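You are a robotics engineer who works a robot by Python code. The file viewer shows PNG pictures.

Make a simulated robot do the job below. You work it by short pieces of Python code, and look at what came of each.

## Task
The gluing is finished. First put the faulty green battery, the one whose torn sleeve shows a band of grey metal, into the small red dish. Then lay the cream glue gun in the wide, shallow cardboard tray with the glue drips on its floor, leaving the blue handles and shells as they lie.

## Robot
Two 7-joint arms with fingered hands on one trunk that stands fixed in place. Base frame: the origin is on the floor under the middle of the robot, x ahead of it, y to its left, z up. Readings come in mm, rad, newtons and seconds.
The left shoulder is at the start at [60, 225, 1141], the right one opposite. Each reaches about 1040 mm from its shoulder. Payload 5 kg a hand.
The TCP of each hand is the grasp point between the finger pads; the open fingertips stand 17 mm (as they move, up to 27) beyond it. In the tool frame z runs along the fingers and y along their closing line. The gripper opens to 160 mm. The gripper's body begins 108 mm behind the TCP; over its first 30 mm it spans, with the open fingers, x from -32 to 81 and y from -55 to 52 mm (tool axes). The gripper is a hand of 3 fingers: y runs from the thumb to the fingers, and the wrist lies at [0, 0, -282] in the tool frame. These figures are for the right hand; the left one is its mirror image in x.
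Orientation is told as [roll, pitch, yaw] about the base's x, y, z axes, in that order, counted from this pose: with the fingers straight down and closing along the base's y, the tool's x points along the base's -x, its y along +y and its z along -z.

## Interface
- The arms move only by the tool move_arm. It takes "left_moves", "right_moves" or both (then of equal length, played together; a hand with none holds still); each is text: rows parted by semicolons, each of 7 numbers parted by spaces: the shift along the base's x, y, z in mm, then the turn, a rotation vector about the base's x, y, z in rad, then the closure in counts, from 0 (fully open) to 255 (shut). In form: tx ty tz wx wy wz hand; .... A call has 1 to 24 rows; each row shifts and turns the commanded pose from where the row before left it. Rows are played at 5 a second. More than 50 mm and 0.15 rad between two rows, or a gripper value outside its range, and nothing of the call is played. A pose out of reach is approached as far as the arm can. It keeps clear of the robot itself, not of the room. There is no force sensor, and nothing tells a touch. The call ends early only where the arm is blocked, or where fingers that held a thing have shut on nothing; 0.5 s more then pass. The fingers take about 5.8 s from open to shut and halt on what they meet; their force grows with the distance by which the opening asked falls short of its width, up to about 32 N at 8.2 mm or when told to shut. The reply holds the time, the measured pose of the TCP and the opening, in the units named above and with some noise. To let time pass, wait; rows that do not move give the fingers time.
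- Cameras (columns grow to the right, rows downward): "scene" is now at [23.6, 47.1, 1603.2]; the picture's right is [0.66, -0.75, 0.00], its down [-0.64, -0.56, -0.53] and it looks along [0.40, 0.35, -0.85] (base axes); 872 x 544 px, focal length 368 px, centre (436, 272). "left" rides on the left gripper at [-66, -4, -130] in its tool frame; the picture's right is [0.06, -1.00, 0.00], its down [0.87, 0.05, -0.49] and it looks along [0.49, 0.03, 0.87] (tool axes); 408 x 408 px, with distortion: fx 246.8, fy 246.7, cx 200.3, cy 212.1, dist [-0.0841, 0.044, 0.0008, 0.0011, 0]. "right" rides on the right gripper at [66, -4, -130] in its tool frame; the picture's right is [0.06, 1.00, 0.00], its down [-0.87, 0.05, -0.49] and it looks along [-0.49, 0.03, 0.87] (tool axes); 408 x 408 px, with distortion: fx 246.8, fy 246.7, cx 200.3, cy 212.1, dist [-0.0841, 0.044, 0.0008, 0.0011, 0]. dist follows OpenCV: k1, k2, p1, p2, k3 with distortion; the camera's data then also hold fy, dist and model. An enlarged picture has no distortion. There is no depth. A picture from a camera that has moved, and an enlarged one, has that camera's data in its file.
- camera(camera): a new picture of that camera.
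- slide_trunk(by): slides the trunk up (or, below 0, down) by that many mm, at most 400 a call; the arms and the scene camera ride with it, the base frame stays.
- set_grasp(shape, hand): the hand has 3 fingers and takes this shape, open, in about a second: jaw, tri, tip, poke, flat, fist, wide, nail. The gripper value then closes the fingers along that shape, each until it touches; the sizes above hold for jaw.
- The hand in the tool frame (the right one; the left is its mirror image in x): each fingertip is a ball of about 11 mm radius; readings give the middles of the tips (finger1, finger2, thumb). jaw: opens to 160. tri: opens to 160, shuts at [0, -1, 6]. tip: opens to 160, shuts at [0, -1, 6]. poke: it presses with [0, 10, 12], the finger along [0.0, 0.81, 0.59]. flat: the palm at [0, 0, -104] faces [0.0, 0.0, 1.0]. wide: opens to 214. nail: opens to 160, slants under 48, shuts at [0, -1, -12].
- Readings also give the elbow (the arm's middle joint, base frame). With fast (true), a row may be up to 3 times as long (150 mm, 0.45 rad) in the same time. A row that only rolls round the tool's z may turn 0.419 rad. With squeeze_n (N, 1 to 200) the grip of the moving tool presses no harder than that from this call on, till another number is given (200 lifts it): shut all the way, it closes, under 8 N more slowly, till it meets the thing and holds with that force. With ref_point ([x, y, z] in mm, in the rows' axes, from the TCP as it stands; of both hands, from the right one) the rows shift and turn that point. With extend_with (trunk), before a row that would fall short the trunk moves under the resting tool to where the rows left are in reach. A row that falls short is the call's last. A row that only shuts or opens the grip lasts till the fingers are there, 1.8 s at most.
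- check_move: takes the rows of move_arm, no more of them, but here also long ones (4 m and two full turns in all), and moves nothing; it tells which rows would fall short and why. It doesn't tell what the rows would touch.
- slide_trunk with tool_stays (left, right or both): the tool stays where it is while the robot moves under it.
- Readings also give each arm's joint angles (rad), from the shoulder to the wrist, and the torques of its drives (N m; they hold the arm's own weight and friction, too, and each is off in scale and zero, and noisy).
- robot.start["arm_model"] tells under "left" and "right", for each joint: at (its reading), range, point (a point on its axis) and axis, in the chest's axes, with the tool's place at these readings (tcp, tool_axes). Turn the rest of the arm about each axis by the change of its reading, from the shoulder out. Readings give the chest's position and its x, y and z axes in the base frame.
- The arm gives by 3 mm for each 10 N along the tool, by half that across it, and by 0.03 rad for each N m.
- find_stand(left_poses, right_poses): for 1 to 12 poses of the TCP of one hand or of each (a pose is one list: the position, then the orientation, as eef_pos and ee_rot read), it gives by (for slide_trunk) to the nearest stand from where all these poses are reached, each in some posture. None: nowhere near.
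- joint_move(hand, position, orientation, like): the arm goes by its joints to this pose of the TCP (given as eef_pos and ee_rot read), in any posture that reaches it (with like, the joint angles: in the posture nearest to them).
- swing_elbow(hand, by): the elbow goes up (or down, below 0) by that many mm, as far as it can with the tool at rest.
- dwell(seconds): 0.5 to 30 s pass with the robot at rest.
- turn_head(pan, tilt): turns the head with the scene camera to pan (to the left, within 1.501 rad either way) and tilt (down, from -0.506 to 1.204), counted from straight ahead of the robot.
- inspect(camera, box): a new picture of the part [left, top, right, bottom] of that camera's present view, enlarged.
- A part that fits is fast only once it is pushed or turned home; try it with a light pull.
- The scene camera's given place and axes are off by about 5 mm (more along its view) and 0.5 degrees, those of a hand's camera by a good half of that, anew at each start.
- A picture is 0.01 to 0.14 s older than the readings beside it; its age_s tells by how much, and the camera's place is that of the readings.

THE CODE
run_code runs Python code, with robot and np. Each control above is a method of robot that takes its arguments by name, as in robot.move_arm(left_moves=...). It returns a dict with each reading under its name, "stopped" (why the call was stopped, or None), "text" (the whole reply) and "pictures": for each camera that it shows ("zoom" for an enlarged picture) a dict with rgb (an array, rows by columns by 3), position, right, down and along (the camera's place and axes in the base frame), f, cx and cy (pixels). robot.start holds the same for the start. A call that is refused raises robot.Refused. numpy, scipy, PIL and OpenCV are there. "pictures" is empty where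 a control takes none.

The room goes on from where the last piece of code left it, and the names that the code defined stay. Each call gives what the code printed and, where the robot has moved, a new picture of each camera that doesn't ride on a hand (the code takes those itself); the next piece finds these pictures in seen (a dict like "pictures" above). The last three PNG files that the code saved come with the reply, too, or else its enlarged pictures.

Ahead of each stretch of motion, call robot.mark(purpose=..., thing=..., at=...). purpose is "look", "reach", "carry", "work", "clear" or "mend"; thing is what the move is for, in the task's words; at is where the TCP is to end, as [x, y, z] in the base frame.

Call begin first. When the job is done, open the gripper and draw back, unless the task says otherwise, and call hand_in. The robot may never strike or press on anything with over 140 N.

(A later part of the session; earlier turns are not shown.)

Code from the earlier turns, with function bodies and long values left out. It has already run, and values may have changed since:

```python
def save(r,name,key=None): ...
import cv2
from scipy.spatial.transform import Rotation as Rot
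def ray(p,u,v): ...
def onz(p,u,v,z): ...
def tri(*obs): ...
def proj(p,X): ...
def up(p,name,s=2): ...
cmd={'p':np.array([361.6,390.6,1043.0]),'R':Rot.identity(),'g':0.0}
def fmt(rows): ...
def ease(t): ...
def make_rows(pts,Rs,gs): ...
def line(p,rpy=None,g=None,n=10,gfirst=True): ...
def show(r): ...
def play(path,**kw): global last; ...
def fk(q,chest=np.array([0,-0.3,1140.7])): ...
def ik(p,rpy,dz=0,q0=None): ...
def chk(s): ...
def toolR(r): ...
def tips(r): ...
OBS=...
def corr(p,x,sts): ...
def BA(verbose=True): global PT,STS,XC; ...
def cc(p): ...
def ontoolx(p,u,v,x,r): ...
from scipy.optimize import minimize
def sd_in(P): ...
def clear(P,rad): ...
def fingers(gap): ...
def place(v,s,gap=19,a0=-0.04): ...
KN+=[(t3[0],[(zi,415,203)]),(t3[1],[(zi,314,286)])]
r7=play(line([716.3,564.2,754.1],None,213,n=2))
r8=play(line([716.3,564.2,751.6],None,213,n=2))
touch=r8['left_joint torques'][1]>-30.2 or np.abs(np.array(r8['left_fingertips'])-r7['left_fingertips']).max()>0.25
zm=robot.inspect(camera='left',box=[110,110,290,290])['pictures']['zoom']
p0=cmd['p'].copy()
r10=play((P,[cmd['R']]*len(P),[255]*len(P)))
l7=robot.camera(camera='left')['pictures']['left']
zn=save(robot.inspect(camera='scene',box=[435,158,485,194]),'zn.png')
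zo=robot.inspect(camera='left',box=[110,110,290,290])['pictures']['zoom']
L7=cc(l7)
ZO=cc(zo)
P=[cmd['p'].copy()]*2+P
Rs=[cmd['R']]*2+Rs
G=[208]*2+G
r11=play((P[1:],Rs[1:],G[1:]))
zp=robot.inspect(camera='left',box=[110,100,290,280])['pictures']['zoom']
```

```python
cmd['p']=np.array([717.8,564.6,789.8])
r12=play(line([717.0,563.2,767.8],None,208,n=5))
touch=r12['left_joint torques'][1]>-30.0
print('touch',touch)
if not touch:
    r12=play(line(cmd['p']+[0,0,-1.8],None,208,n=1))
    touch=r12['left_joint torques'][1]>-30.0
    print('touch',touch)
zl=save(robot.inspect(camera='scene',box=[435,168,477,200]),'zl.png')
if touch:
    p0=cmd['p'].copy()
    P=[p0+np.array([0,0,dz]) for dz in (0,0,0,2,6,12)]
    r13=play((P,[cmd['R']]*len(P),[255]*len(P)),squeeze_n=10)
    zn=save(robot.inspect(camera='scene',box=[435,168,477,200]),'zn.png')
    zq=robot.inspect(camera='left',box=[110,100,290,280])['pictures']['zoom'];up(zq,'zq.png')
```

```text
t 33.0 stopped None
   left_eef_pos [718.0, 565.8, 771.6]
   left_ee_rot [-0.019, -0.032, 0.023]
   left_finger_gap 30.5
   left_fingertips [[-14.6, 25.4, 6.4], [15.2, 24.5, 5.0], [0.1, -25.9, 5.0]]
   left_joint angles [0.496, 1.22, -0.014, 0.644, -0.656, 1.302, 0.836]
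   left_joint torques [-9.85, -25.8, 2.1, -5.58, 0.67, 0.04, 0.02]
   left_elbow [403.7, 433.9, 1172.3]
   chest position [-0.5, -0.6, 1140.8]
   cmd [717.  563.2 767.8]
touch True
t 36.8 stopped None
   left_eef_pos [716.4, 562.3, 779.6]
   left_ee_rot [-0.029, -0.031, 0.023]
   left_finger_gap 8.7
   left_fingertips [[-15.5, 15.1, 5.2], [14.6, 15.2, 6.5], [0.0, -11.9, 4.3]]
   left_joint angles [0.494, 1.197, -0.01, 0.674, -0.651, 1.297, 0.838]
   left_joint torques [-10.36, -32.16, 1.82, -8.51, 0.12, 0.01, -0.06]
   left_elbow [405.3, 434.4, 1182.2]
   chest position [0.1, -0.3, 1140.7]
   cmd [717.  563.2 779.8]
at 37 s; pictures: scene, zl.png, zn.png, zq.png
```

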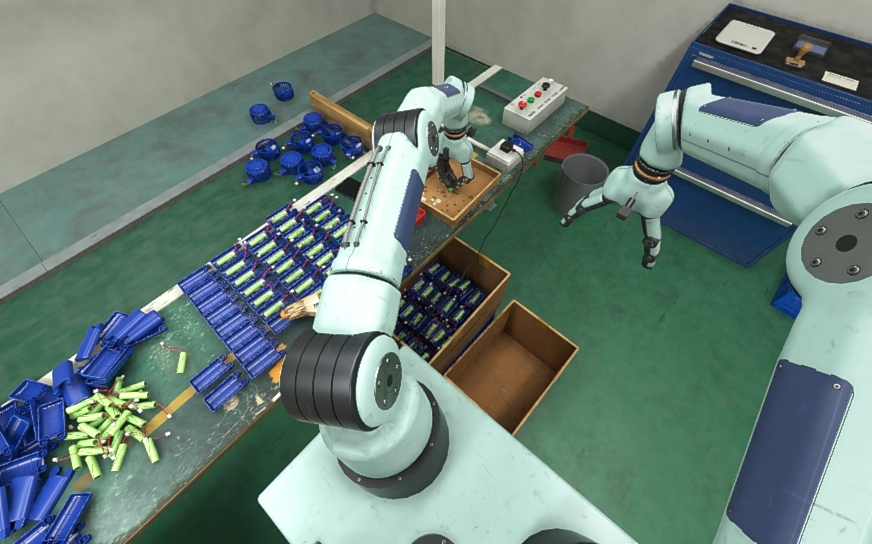

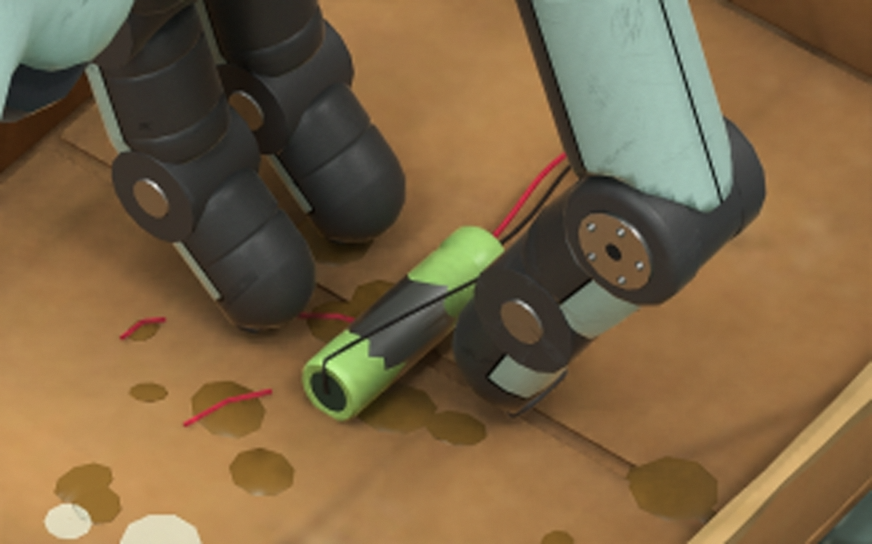

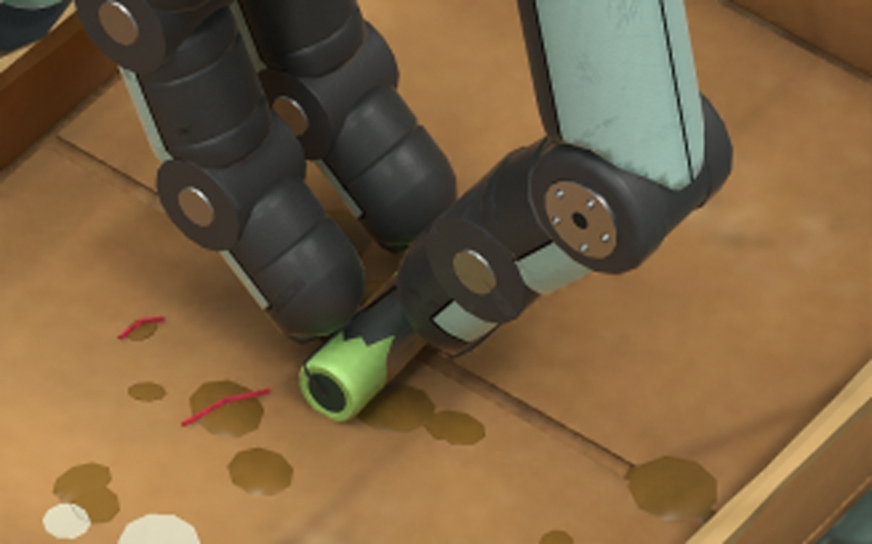

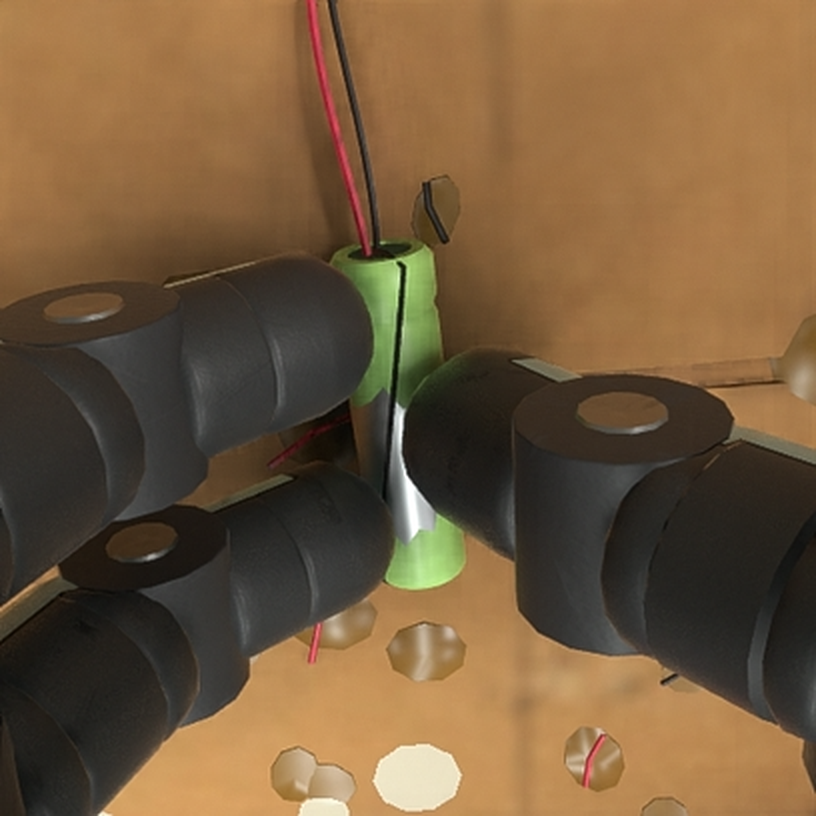

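```python
l9=robot.camera(camera='left')['pictures']['left'];l9['cam']='l';l9['st']='l9'
zr=robot.inspect(camera='left',box=[90,40,300,250])['pictures']['zoom'];up(zr,'zr.png');zr['cam']='l';zr['st']='l9'
zs=save(robot.inspect(camera='scene',box=[440,170,474,196]),'zs.png');zs['cam']='s';zs['st']='s0'
print(zr['age_s'],zr['f'],zq['f'],zs['f'])
rr=robot.check_move(left_moves='0 0 0 0 0 0 255');print(rr.keys(),rr['text'],tips(r13))
print(r13['text'])
```

```text
0.027 460.8 545.3 5894.0
dict_keys(['stopped', 'text', 'every row is in reach', 'left fingertips at the last pose, as now bent (base frame)', 'pictures']) every row is in reach
left fingertips at the last pose, as now bent (base frame): [[732.0, 577.0, 774.0], [702.0, 576.0, 773.0], [717.0, 553.0, 776.0]] [array([731.7, 577.6, 774.4]), array([701.7, 577. , 772.2]), array([716.8, 550.3, 775.6])]
time_s: 36.8
left_eef_pos: [716.4, 562.3, 779.6]
left_ee_rot: [-0.029, -0.031, 0.023]
left_finger_gap: 8.7
left_shape: jaw
left_fingertips: [[-15.5, 15.1, 5.2], [14.6, 15.2, 6.5], [0.0, -11.9, 4.3]]
left_joint angles: [0.494, 1.197, -0.01, 0.674, -0.651, 1.297, 0.838]
left_joint torques: [-10.36, -32.16, 1.82, -8.51, 0.12, 0.01, -0.06]
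left_elbow: [405.3, 434.4, 1182.2]
right_eef_pos: [629.6, 86.7, 983.8]
right_ee_rot: [0.001, 0.001, 0.001]
right_finger_gap: 160.2
right_shape: jaw
right_fingertips: [[14.9, 89.8, 7.3], [-15.1, 89.6, 6.8], [-0.7, -92.2, 4.9]]
right_joint angles: [-0.586, 0.983, -0.103, 1.234, -0.611, 1.318, -1.292]
right_joint torques: [-15.41, -27.42, 1.69, -9.69, -0.36, 0.16, -0.08]
right_elbow: [358.2, -110.0, 1386.0]
left joints allow a turn about the tool's z of: [3.84, -2.269]
trunk travel left (down, up): [-529.0, 61.0]
chest position: [0.1, -0.3, 1140.7]
chest axes: [[1.0, -0.0002, -0.0001], [0.0002, 1.0, -0.0002], [0.0001, 0.0002, 1.0]]
head pan, tilt: [0.719, 1.007]
at 37 s; pictures: scene, zr.png, zs.png
```

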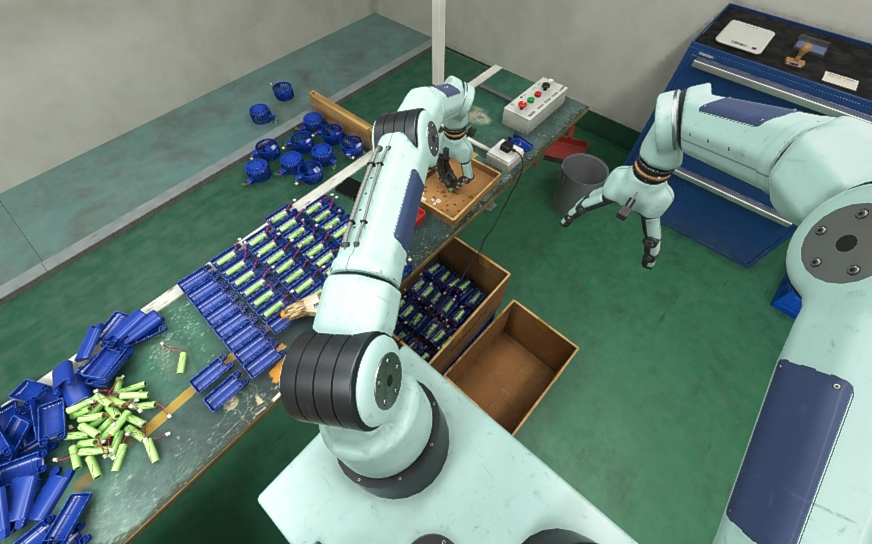

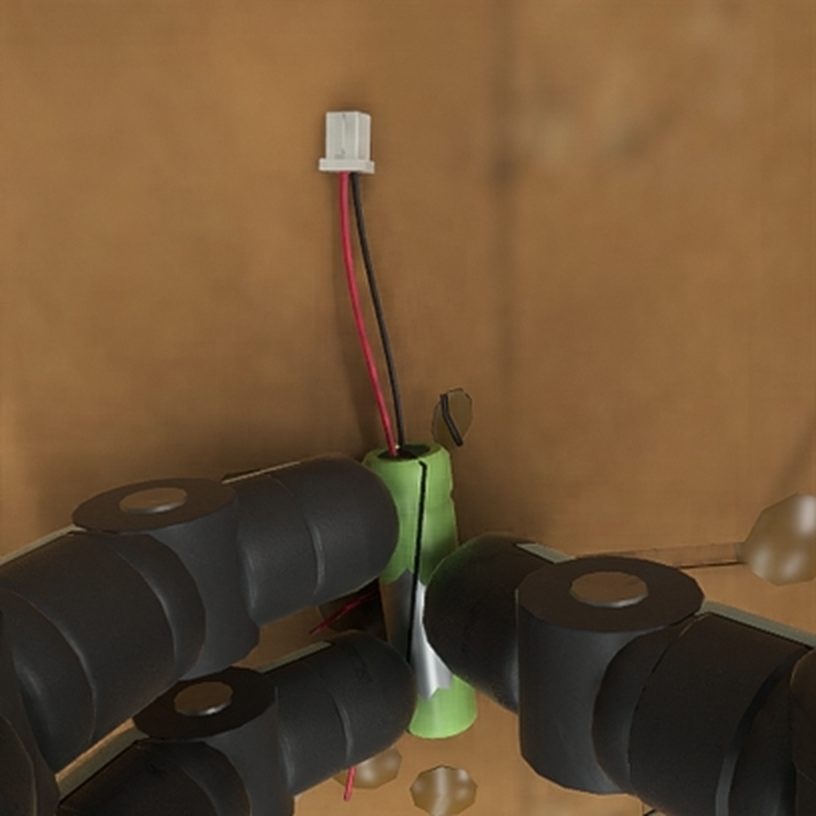

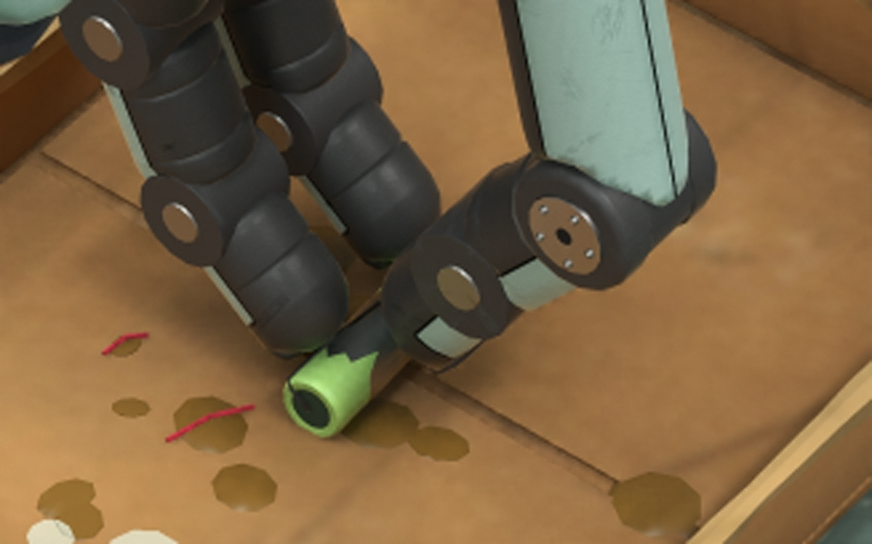

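```python
ZR=cc(zr)
a=onz(ZR,407/2,455/2,763);b=onz(ZR,443/2,728/2,763);print(a,b,np.arctan2(*(a-b)[1::-1]))
robot.mark(purpose='mend',thing='faulty green battery',at=[716,564.5,771])
yaw=float(np.arctan2(*(a-b)[1::-1]));mid=(a+b)/2
p0=cmd['p'].copy()
P,Rs,G=line([716.0,mid[1]+1.2,771.3],[-0.025,-0.03,yaw],216,n=4)
r14=play(([p0]+P,[cmd['R']]+Rs,[216]+G),squeeze_n=200)
r15=play(line(cmd['p'],None,255,n=1),squeeze_n=20)
zn=save(robot.inspect(camera='scene',box=[435,168,477,200]),'zn.png')
zq=robot.inspect(camera='left',box=[110,100,290,280])['pictures']['zoom'];up(zq,'zq.png')
```

```text
[739.  564.9 763. ] [687.5 560.8 763. ] 0.0800633952436035
t 38.9 stopped None
   left_eef_pos [716.6, 564.5, 772.3]
   left_ee_rot [-0.022, -0.033, 0.081]
   left_finger_gap 24.9
   left_fingertips [[-14.5, 22.7, 6.0], [14.7, 21.8, 6.0], [-0.1, -24.8, 4.4]]
   left_joint angles [0.494, 1.21, -0.023, 0.667, -0.641, 1.285, 0.897]
   left_joint torques [-9.88, -28.62, 1.7, -6.68, 0.3, 0.16, -0.04]
   left_elbow [404.3, 432.1, 1176.5]
   chest position [-0.2, -0.5, 1140.8]
   cmd [716.  564.1 771.3]
t 40.4 stopped None
   left_eef_pos [716.2, 564.6, 772.4]
   left_ee_rot [-0.024, -0.033, 0.081]
   left_finger_gap 8.2
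   left_fingertips [[-15.1, 15.5, 5.6], [14.7, 16.0, 6.3], [0.2, -14.4, 5.3]]
   left_joint angles [0.494, 1.208, -0.023, 0.668, -0.641, 1.285, 0.897]
   left_joint torques [-9.91, -28.77, 2.36, -6.85, 0.54, 0.02, -0.06]
   left_elbow [404.3, 432.1, 1176.5]
   chest position [-0.3, -0.5, 1140.7]
   cmd [716.  564.1 771.3]
at 40 s; pictures: scene, zn.png, zq.png
```

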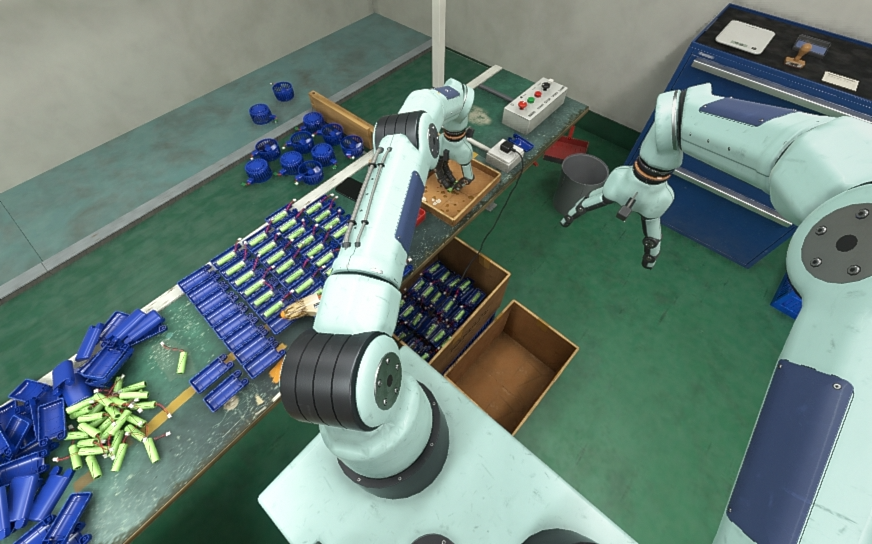

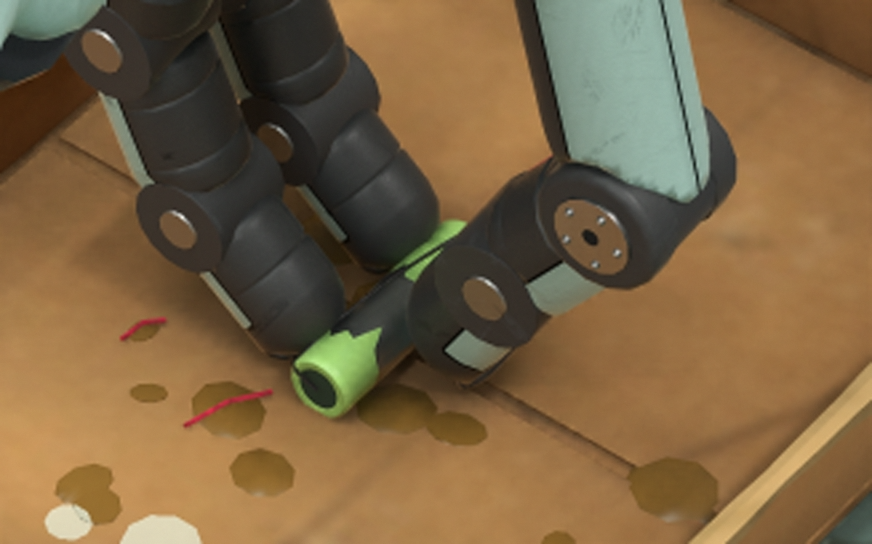

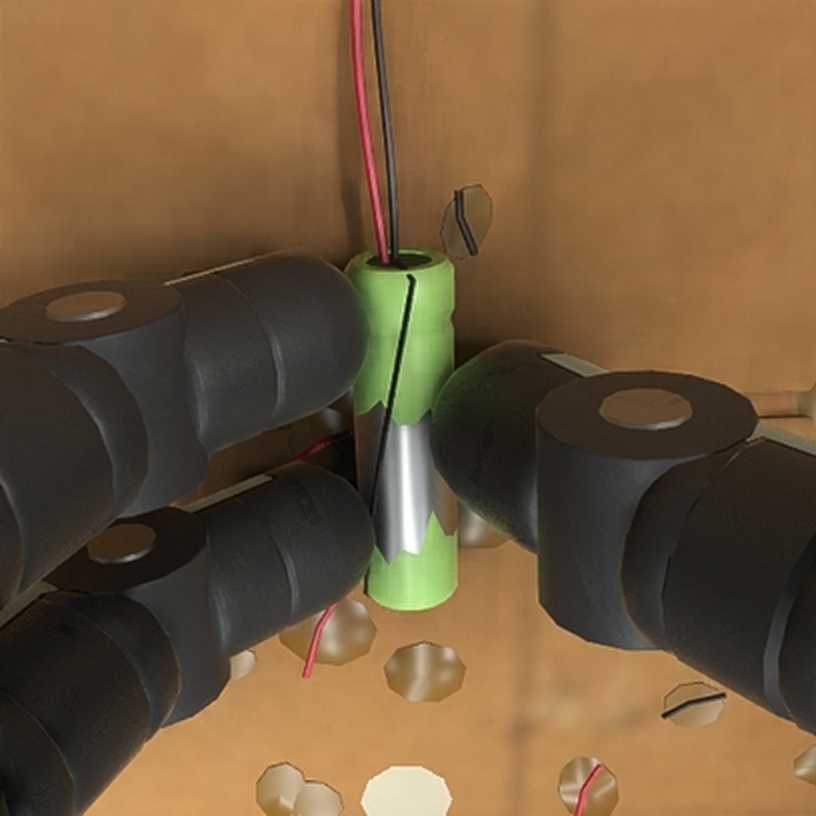

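```python
r16=play(line(cmd['p']+[0,0,5],None,255,n=2))
zn2=save(robot.inspect(camera='scene',box=[435,168,477,200]),'zn2.png')
zq2=robot.inspect(camera='left',box=[110,100,290,280])['pictures']['zoom'];up(zq2,'zq2.png')
```

```text
t 41.1 stopped None
   left_eef_pos [716.8, 563.7, 775.0]
   left_ee_rot [-0.029, -0.032, 0.082]
   left_finger_gap 8.3
   left_fingertips [[-15.1, 15.5, 5.6], [14.7, 16.0, 6.3], [0.2, -14.4, 5.3]]
   left_joint angles [0.494, 1.204, -0.021, 0.67, -0.639, 1.288, 0.895]
   left_joint torques [-10.33, -31.73, 2.09, -9.1, 0.04, 0.1, -0.14]
   left_elbow [400.9, 433.8, 1178.9]
   chest position [0.1, -0.3, 1140.6]
   cmd [716.  564.1 776.3]
at 41 s; pictures: scene, zn2.png, zq2.png
```

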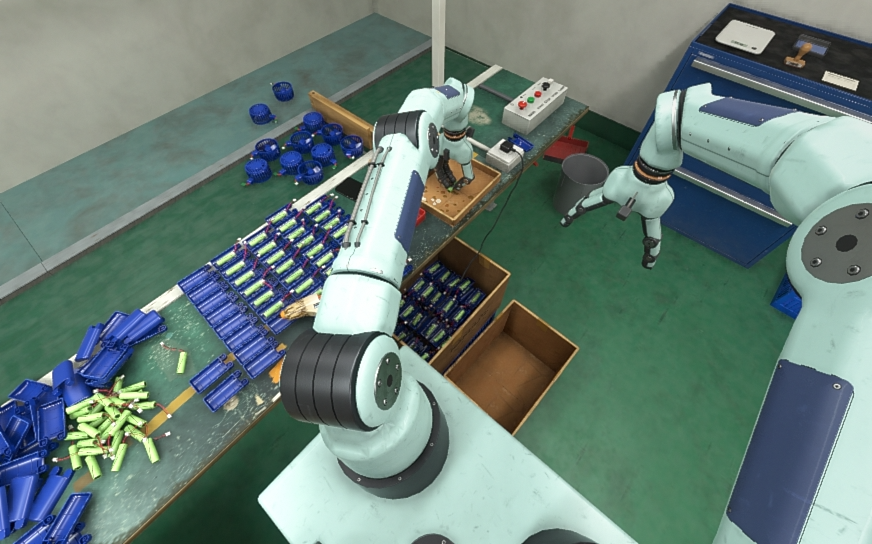

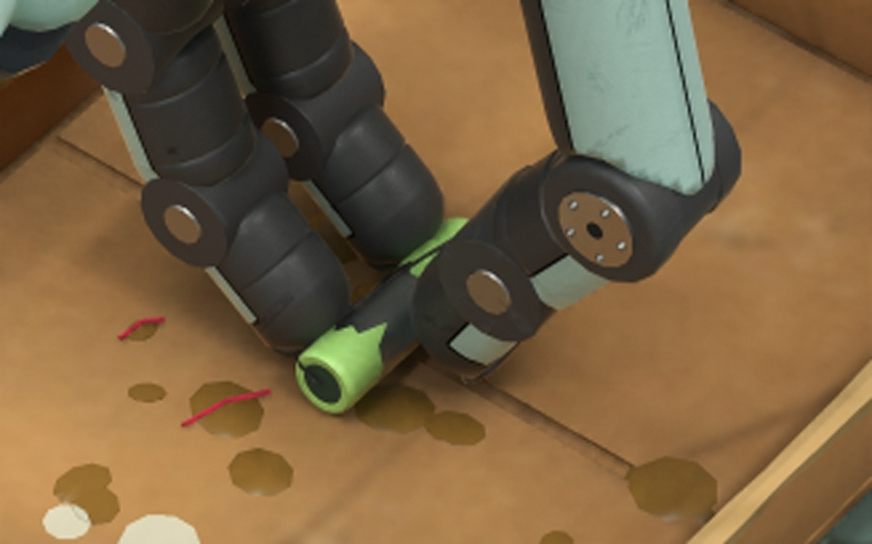

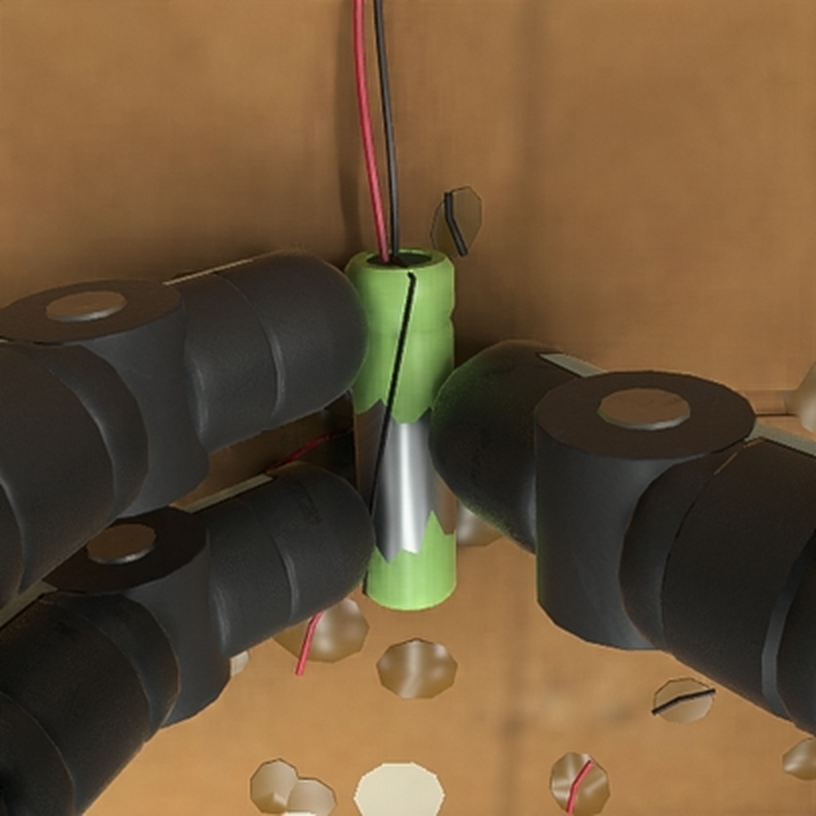

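```python
def shift(a,b,box):
    x0,y0,x1,y1=box
    A=cv2.cvtColor(a['rgb'],cv2.COLOR_RGB2GRAY).astype(np.float32);B=cv2.cvtColor(b['rgb'],cv2.COLOR_RGB2GRAY).astype(np.float32)
    A=cv2.resize(A,None,fx=4,fy=4,interpolation=cv2.INTER_CUBIC);B=cv2.resize(B,None,fx=4,fy=4,interpolation=cv2.INTER_CUBIC)
    m=60
    res=cv2.matchTemplate(B[y0*4-m:y1*4+m,x0*4-m:x1*4+m],A[y0*4:y1*4,x0*4:x1*4],cv2.TM_CCOEFF_NORMED)
    _,s,_,l=cv2.minMaxLoc(res);return (l[0]-m)/4,(l[1]-m)/4,round(s,2)
BX=[(186,120,228,150),(186,192,213,222),(190,255,226,306)]
print([shift(zq,zq2,b) for b in BX])
robot.mark(purpose='carry',thing='faulty green battery',at=[527,608,786])
r17=play(line(cmd['p']+[0,0,10],None,255,n=2))
zn3=save(robot.inspect(camera='scene',box=[435,168,477,200]),'zn3.png')
zq3=robot.inspect(camera='left',box=[110,100,290,280])['pictures']['zoom'];up(zq3,'zq3.png')
print([shift(zq,zq3,b) for b in BX])
```

```text
[(0.25, -0.75, 0.99), (0.0, -0.75, 0.99), (-0.25, -0.25, 0.99)]
t 42.1 stopped None
   left_eef_pos [716.4, 564.2, 784.0]
   left_ee_rot [-0.029, -0.032, 0.082]
   left_finger_gap 8.2
   left_fingertips [[-15.1, 15.5, 5.6], [14.7, 16.0, 6.3], [0.2, -14.4, 5.3]]
   left_joint angles [0.49, 1.185, -0.023, 0.686, -0.639, 1.292, 0.894]
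   left_joint torques [-10.82, -31.39, 1.86, -8.75, 0.05, 0.02, -0.14]
   left_elbow [398.0, 437.1, 1186.3]
   chest position [-0.0, -0.3, 1140.7]
   cmd [716.  564.1 786.3]
[(0.25, -0.75, 0.98), (0.0, -0.75, 0.99), (-0.25, -0.25, 0.99)]
at 42 s; pictures: scene, zn3.png, zq3.png
```

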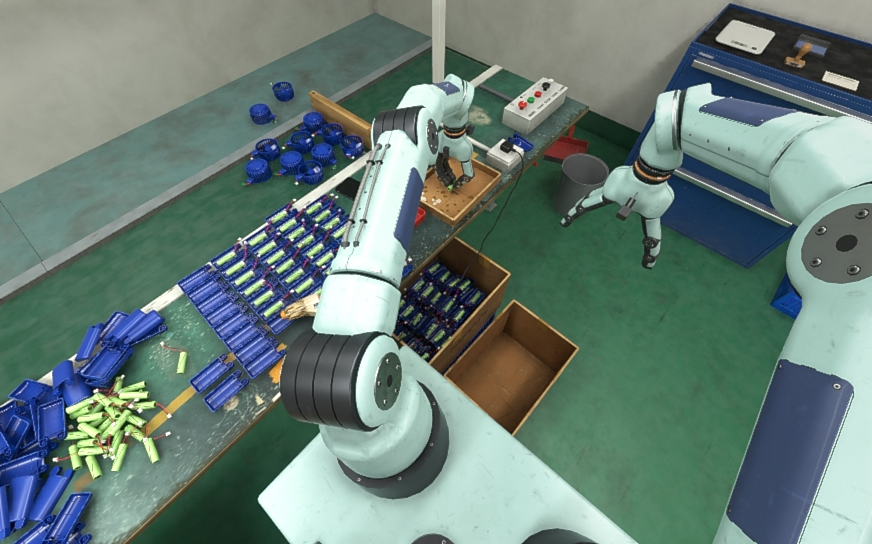

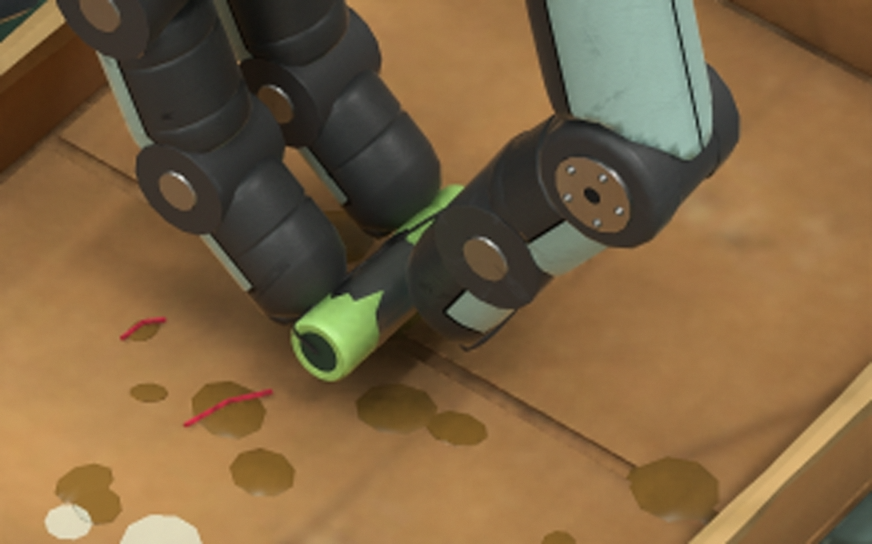

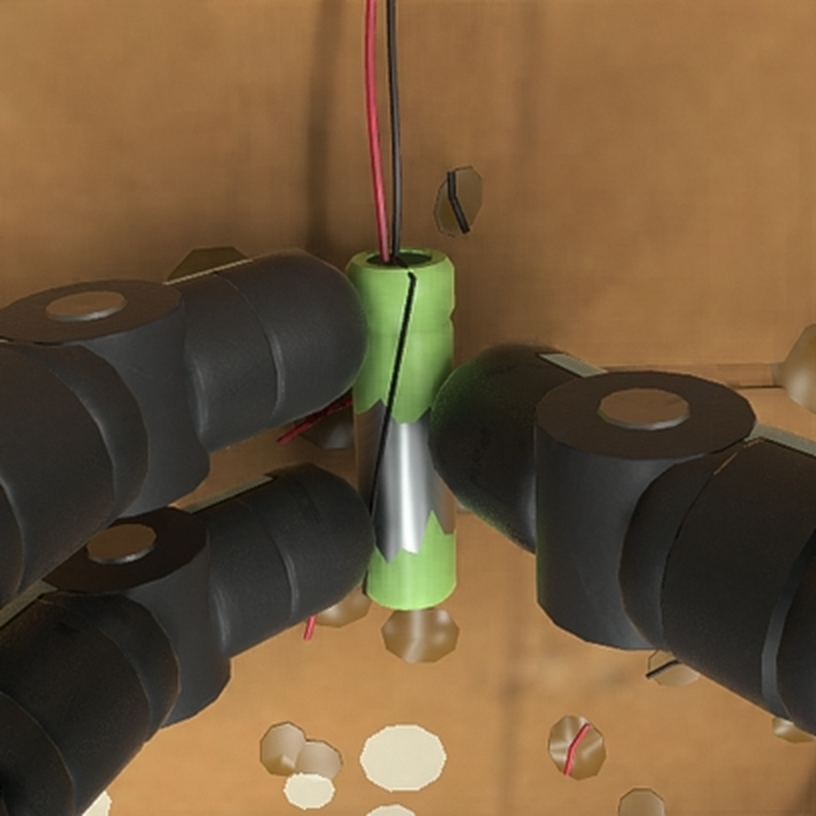

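```python
def bez(ctrl,rpy,g,n,rot_from=0.0,rot_to=1.0):
    C=[cmd['p'].copy()]+[np.array(c,float) for c in ctrl]
    def B(t):
        Q=C
        while len(Q)>1: Q=[a*(1-t)+b*t for a,b in zip(Q[:-1],Q[1:])]
        return Q[0]
    ts=np.linspace(0,1,400);pts=np.array([B(t) for t in ts]);L=np.r_[0,np.cumsum(np.linalg.norm(np.diff(pts,axis=0),axis=1))]
    R1=cmd['R'] if rpy is None else (rpy if isinstance(rpy,Rot) else Rot.from_euler('xyz',rpy));dv=(R1*cmd['R'].inv()).as_rotvec()
    P=[];Rs=[]
    for i in range(n):
        u=(i+1)/n
        P.append(B(np.interp(ease(u)*L[-1],L,ts)))
        Rs.append(Rot.from_rotvec(dv*ease(np.clip((u-rot_from)/(rot_to-rot_from),0,1)))*cmd['R'])
    return P,Rs,[g]*n
cmd['p']=np.array([716.5,564.0,785.0])
path=bez([[712,565,835],[600,590,832],[528,606,822]],[0.0,0.0,-1.15],255,14,rot_from=0.12)
print(np.array(path[0]))
print(robot.check_move(left_moves=fmt(make_rows(*path)))['text'])
r18=play(path)
l10=robot.camera(camera='left')['pictures']['left'];up(l10,'l10.png');l10['cam']='l';l10['st']='l10'
zt=robot.inspect(camera='left',box=[80,50,320,290])['pictures']['zoom'];up(zt,'zt.png');zt['cam']='l';zt['st']='l10'
zu=save(robot.inspect(camera='scene',box=[375,180,450,240]),'zu.png');zu['cam']='s';zu['st']='s0'
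```

```text
[[716.1 564.1 788. ]
 [713.4 564.7 796.2]
 [705.3 566.5 806.4]
 [691.3 569.6 815.2]
 [673.1 573.7 821.5]
 [652.5 578.3 825.4]
 [630.7 583.1 827.4]
 [608.8 588.  828. ]
 [587.8 592.7 827.5]
 [568.6 597.  826.4]
 [552.1 600.6 824.9]
 [539.3 603.5 823.5]
 [531.  605.3 822.4]
 [528.  606.  822. ]]
every row is in reach
left fingertips at the last pose, as now bent (base frame): [[548.0, 599.0, 816.0], [536.0, 627.0, 816.0], [515.0, 601.0, 817.0]]
t 45.1 stopped None
   left_eef_pos [524.9, 607.8, 820.6]
   left_ee_rot [-0.006, -0.006, -1.149]
   left_finger_gap 8.2
   left_fingertips [[-15.1, 15.5, 5.6], [14.7, 16.0, 6.3], [0.2, -14.4, 5.3]]
   left_joint angles [0.796, 0.724, 0.185, 1.501, -0.808, 0.918, -0.112]
   left_joint torques [-6.85, -26.98, 4.82, -6.59, 0.22, 0.06, -0.1]
   left_elbow [269.8, 514.8, 1330.7]
   chest position [0.2, -0.3, 1140.3]
   cmd [528. 606. 822.]
at 45 s; pictures: scene, l10.png, zt.png, zu.png
```

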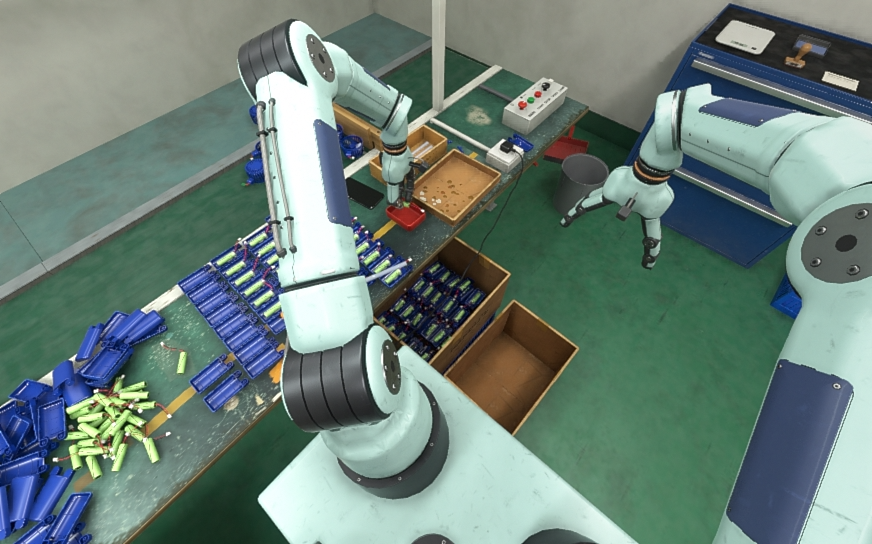

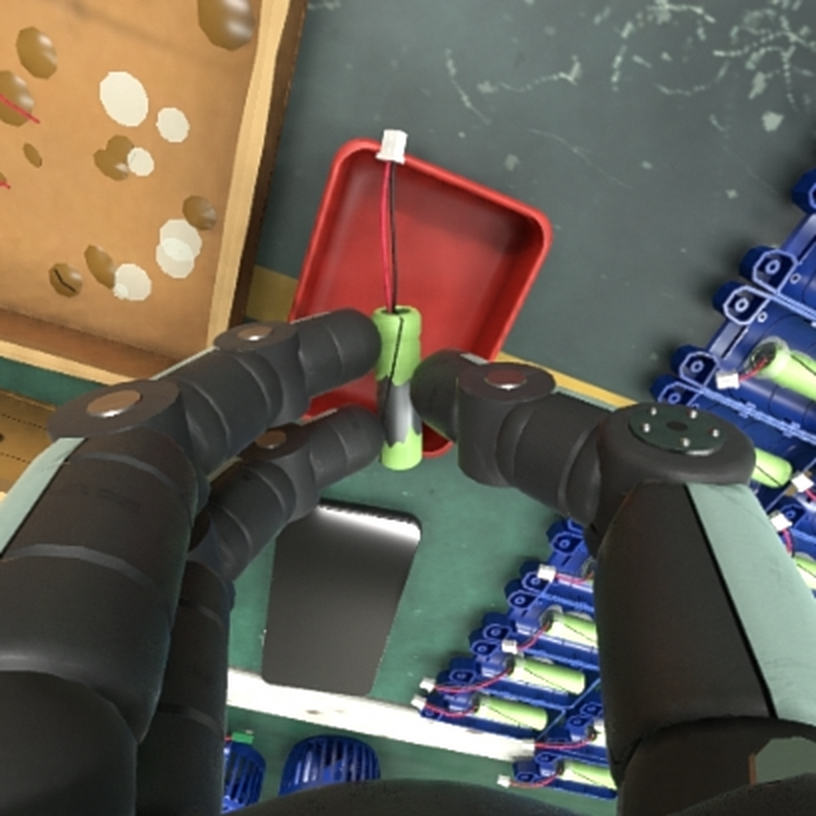

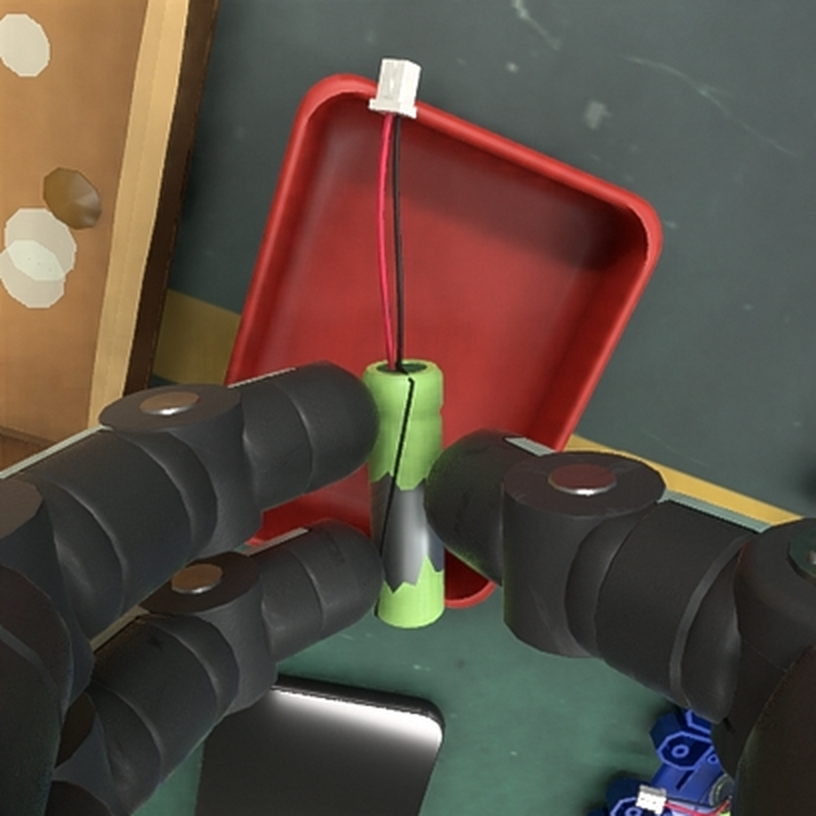

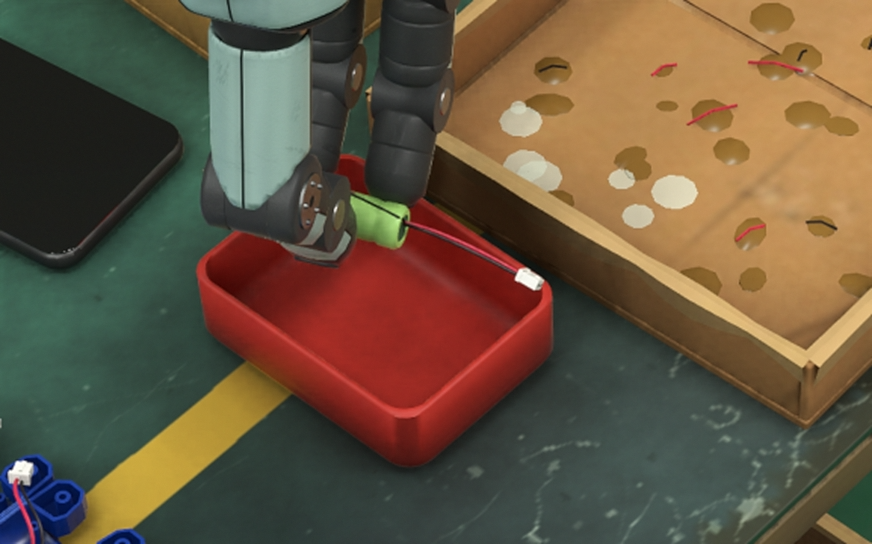

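```python
OBS['drip4']+=[(l10,124/2,99/2)];OBS['drip5']+=[(l10,172.5/2,125/2)]
OBS['conn5']+=[(l10,546/2,573/2)] if False else []
OBS['connheld']=[(zt,397/2,86/2),(zu,530,279)]
OBS['batfront']=[(zt,402/2,368/2),(zu,403,227)]
for n in ('conn3','conn4','conn5'): print(n,2*proj(cc(l10),PT[n]))
OBS['conn4']+=[(l10,728/2,380/2)]
KN+=[(np.r_[PT['wireend'][:2],754.8],[])]
BA()
ZT=cc(zt);ZU=cc(zu)
for h in (777,780):
    print(h,'hand inner rim',[onz(ZT,u/2,v/2,h)[:2] for u,v in [(302,130),(240,375),(440,119),(615,197),(640,262),(556,440)]],'outer',onz(ZT,460/2,608/2,h)[:2],onz(ZT,493/2,590/2,h)[:2])
    print(h,'scene inner rim',[onz(ZU,u,v,h)[:2] for u,v in [(212,284),(380,404),(422,403),(538,305),(209,259),(238,236),(430,207),(500,256)]])
```

```text
conn3 [739.2 377.6]
conn4 [654.8 482.3]
conn5 [605.6 514.4]
cost 184.71806352823745 scene [ 0.7 -3.   2.1] [3.8 7.3 3. ] hand [0.3 2.9 2.6] [-2.4  0.9  0.8]
connlast [413.8 472.  773.6] [1.1 1.  1.5] [0.4, 0.4, 0.4]
conn2 [387.4 519.8 775. ] [1.1 1.  1.5] [0.8, 0.2, 0.6]
conn3 [395.5 574.7 774.3] [1.1 1.  1.5] [0.4, 0.1, 0.1]
conn4 [400.4 627.7 777.7] [1.1 1.2 1.6] [0.8, 0.8, 1.6, 61.6]
conn5 [408.3 653.9 773.3] [1.1 1.1 1.5] [1.1, 0.8, 0.7]
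stickend [386.5 459.6 798.6] [1.1 1.  1.5] [1.0, 0.3, 0.8]
stickroot [233.1 524.9 791.3] [1.5 1.4 2.4] [0.4, 0.1]
screw [201.4 521.1 803.4] [1.6 1.4 2.3] [0.6, 0.2]
holelast [401.3 458.7 766.5] [1.1 1.  1.5] [0.6, 0.4, 0.4]
hole2 [402.4 487.6 766.3] [1.1 1.  1.6] [0.1, 0.1]
drip1 [727.5 592.6 757.5] [0.6 0.6 1.6] [1.1, 0.2, 0.4]
drip2 [703.  540.6 757.2] [0.7 0.6 1.5] [0.4, 0.0]
drip3 [718.8 498.3 756.7] [0.7 0.8 1.4] [0.7, 0.1, 0.4, 0.3, 0.1]
drip4 [641.8 564.5 757.6] [0.7 0.6 1.1] [1.7, 0.6, 0.3, 0.4, 0.6, 1.5]
drip5 [625.3 566.7 757.9] [0.7 0.6 1.1] [1.4, 0.5, 0.4, 0.5, 0.4, 1.4]
wireend [704.8 584.8 757.8] [0.6 0.5 1.4] [1.5, 0.2, 0.2]
conn [783.2 569.1 759.1] [0.7 0.6 1.9] [0.5, 0.2, 0.4]
trayNL [590.4 650.4 783.6] [1.  0.8 1.3] [0.9, 0.2, 0.6]
trayNR [598.1 471.1 783.7] [1.  0.9 1.3] [0.6, 0.2]
trayFL [831.4 657.3 784.8] [1.6 1.7 3.1] [1.1, 0.3]
connheld [552.2 548.5 798.8] [0.8 0.7 2. ] [0.0, 0.1]
batfront [536.4 589.2 807.1] [0.7 1.  2.2] [0.2, 1.6]
[728.4 616.  843.9] [array([1.3, 3.5]), array([-0.5, -0.6])]
[697.7 617.  842.4] [array([-0.9, -0.5]), array([-2.6,  0.5])]
[712.6 541.2 846.1] [array([ 2.7, -3.4]), array([3.7, 3.3])]
[734.5 592.1 794.5] [array([-0.9,  4.2]), array([-0.6, -0. ])]
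[703.7 592.4 794.4] [array([-1.9,  2. ]), array([-1.9,  0.8])]
[719.4 536.8 795.6] [array([ 1.2, -2.3]), array([0.5, 3.4])]
[736.1 577.1 768.8] [array([3.5, 4.3])]
[706.  579.1 767.4] [array([-0.1,  2.6])]
[704.7 584.7 754.8] []
777 hand inner rim [array([566.9, 561.3]), array([566. , 611.2]), array([543.2, 550.5]), array([506., 551.]), array([495.6, 560.1]), array([495. , 600.9])] outer [498.4 650.5] [492.6 642.7]
777 scene inner rim [array([496.4, 639.1]), array([495.6, 562.7]), array([504.7, 552.9]), array([559.9, 552.5]), array([503.5, 647.6]), array([517. , 647.5]), array([568.3, 608.5]), array([567.5, 576.2])]
780 hand inner rim [array([566.6, 561.1]), array([565.7, 610.1]), array([543.3, 550.5]), array([506.8, 551. ]), array([496.6, 559.9]), array([496. , 600.1])] outer [499.3 648.8] [493.6 641. ]
780 scene inner rim [array([494.7, 637. ]), array([493.9, 560.9]), array([503., 551.]), array([557.9, 550.7]), array([501.8, 645.4]), array([515.3, 645.4]), array([566.4, 606.4]), array([565.6, 574.3])]
at 45 s; pictures: none, as the robot has not moved
```

```python
OBS['conn4']=OBS['conn4'][:3];BA(False)
DC=np.array([530.8,598.]);DH=np.array([35.2,47.3]);RIM=779.5;DF=754
def fingers(gap):
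    y=gap/2+11;P=[];r=[]
    for k in np.linspace(0,1,6):
        for x in (-15,15): P.append([x,y+17*k,6-23*k]);r.append(10.3+1.5*k)
        P.append([0,-y-10*k,5-24*k]);r.append(11.8+1.5*k)
    return np.array(P),np.array(r)
def place(v,s=29.5,gap=17.5):
    R=Rot.from_euler('xyz',[v[5],v[4],v[3]]).as_matrix()
    P,r=fingers(gap);Pw=v[:3]+P@(R@np.diag([-1,1,-1.])).T
    B=np.array([[-s,8,-11],[-s,-6,-11],[51.5-s,8,-11],[51.5-s,-6,-11],[68.8,3.5,-18],[68.8,-2.5,-18]])
    Bw=v[:3]+B@(R@Rot.from_euler('y',0.032).as_matrix()).T
    return clear(Pw,r),sd_in(Bw),(Bw[0,2]+Bw[1,2])/2-7-DF,Bw[:4,2].mean()-7-DF,Bw
sc=np.array([1,1,1,50,50,50])
for over in (-0.5,3,6,10,20):
  for rm in (0.1,0.3):
    best=None
    for y0 in (-1.1,-1.3,-1.55):
      res=minimize(lambda v:place(v/sc)[3],[528,608,795,y0*50,0,0],constraints=[{'type':'ineq','fun':lambda v:(lambda o:np.r_[o[0]-1.0,o[1][:4]-1.5,o[1][4:]+over,o[2]])(place(v/sc))}],bounds=[(None,None)]*4+[(-8,8),(-rm*50,rm*50)],method='SLSQP',options={'maxiter':300})
      if res.success and (best is None or res.fun<best.fun): best=res
    if best is not None:
      v=best.x/sc;o=place(v);print(over,rm,v[:3],[round(float(x),3) for x in v[3:]],'rear',round(o[2],1),'mid',round(o[3],1))
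```

```text
cost 15.992060998339554 scene [ 1.4 -4.1  4.1] [3.4 6.5 4.7] hand [0.7 2.9 2.2] [-0.4 -0.7  0.2]
-0.5 0.1 [527.2 610.3 784. ] [-1.053, 0.044, 0.053] rear 14.4 mid 12.4
-0.5 0.3 [527.2 610.3 784. ] [-1.053, 0.044, 0.053] rear 14.4 mid 12.4
3 0.1 [527.5 608.6 783. ] [-1.034, -0.071, 0.029] rear 9.9 mid 10.9
3 0.3 [527.5 608.6 783. ] [-1.034, -0.071, 0.029] rear 9.9 mid 10.9
6 0.1 [527.4 606.6 782. ] [-0.985, -0.148, 0.013] rear 6.7 mid 9.6
6 0.3 [527.4 606.6 782. ] [-0.985, -0.148, 0.013] rear 6.7 mid 9.6
10 0.1 [527.3 604.3 780.1] [-0.891, -0.16, 0.047] rear 4.5 mid 7.8
10 0.3 [527.3 604.3 780.1] [-0.891, -0.16, 0.047] rear 4.5 mid 7.8
20 0.1 [525.3 590.4 770.3] [-0.549, 0.022, 0.1] rear 0.0 mid -1.4
20 0.3 [530.5 608.  782.8] [-1.44, -0.16, 0.018] rear 7.1 mid 10.4
at 45 s; pictures: none, as the robot has not moved
```

```python
robot.mark(purpose='carry',thing='faulty green battery',at=[527.5,609.7,783.5])
cmd['p']=np.array([527.2,606.8,821.6])
r19=play(line([527.5,609.7,783.5],[0.045,0.0,-1.05],255,n=7))
zv=robot.inspect(camera='left',box=[80,50,320,290])['pictures']['zoom'];up(zv,'zv.png')
zw=save(robot.inspect(camera='scene',box=[375,180,450,240]),'zw.png')
```

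```text
t 46.4 stopped stopped in row 5 (left hand): the held thing left the tool; the commanded pose is now the measured one
   left_eef_pos [527.5, 607.5, 796.1]
   left_ee_rot [0.03, 0.003, -1.076]
   left_finger_gap 0.0
   left_fingertips [[-15.5, 6.3, 6.4], [14.9, 8.0, 7.0], [-0.2, -7.2, 4.9]]
   left_joint angles [0.784, 0.75, 0.148, 1.531, -0.805, 0.806, 0.021]
   left_joint torques [-6.93, -27.18, 3.81, -6.27, -0.01, -0.09, -0.03]
   left_elbow [280.6, 511.9, 1320.4]
   chest position [0.3, -0.2, 1140.3]
   cmd [527.5 609.7 783.5]
time_s: 46.4
left_eef_pos: [527.5, 607.5, 796.1]
left_ee_rot: [0.03, 0.003, -1.076]
left_finger_gap: 0.0
left_shape: jaw
left_fingertips: [[-15.5, 6.3, 6.4], [14.9, 8.0, 7.0], [-0.2, -7.2, 4.9]]
left_joint angles: [0.784, 0.75, 0.148, 1.531, -0.805, 0.806, 0.021]
left_joint torques: [-6.93, -27.18, 3.81, -6.27, -0.01, -0.09, -0.03]
left_elbow: [280.6, 511.9, 1320.4]
right_eef_pos: [629.6, 86.7, 983.6]
right_ee_rot: [0.001, 0.001, 0.001]
right_finger_gap: 160.2
right_shape: jaw
right_fingertips: [[14.9, 89.8, 7.3], [-15.1, 89.6, 6.8], [-0.7, -92.2, 4.9]]
right_joint angles: [-0.585, 0.983, -0.103, 1.236, -0.611, 1.316, -1.292]
right_joint torques: [-15.52, -27.99, 1.69, -8.94, -0.23, 0.16, -0.08]
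right_elbow: [358.5, -108.5, 1388.4]
left joints allow a turn about the tool's z of: [3.142, -4.538]
trunk travel left (down, up): [-530.0, 60.0]
chest position: [0.3, -0.2, 1140.3]
chest axes: [[1.0, 0.0, -0.0002], [0.0, 1.0, -0.0003], [0.0002, 0.0003, 1.0]]
head pan, tilt: [0.719, 1.007]
stopped in row 5 (left hand): the held thing left the tool; the commanded pose is now the measured one
at 46 s; pictures: scene, zv.png, zw.png
```

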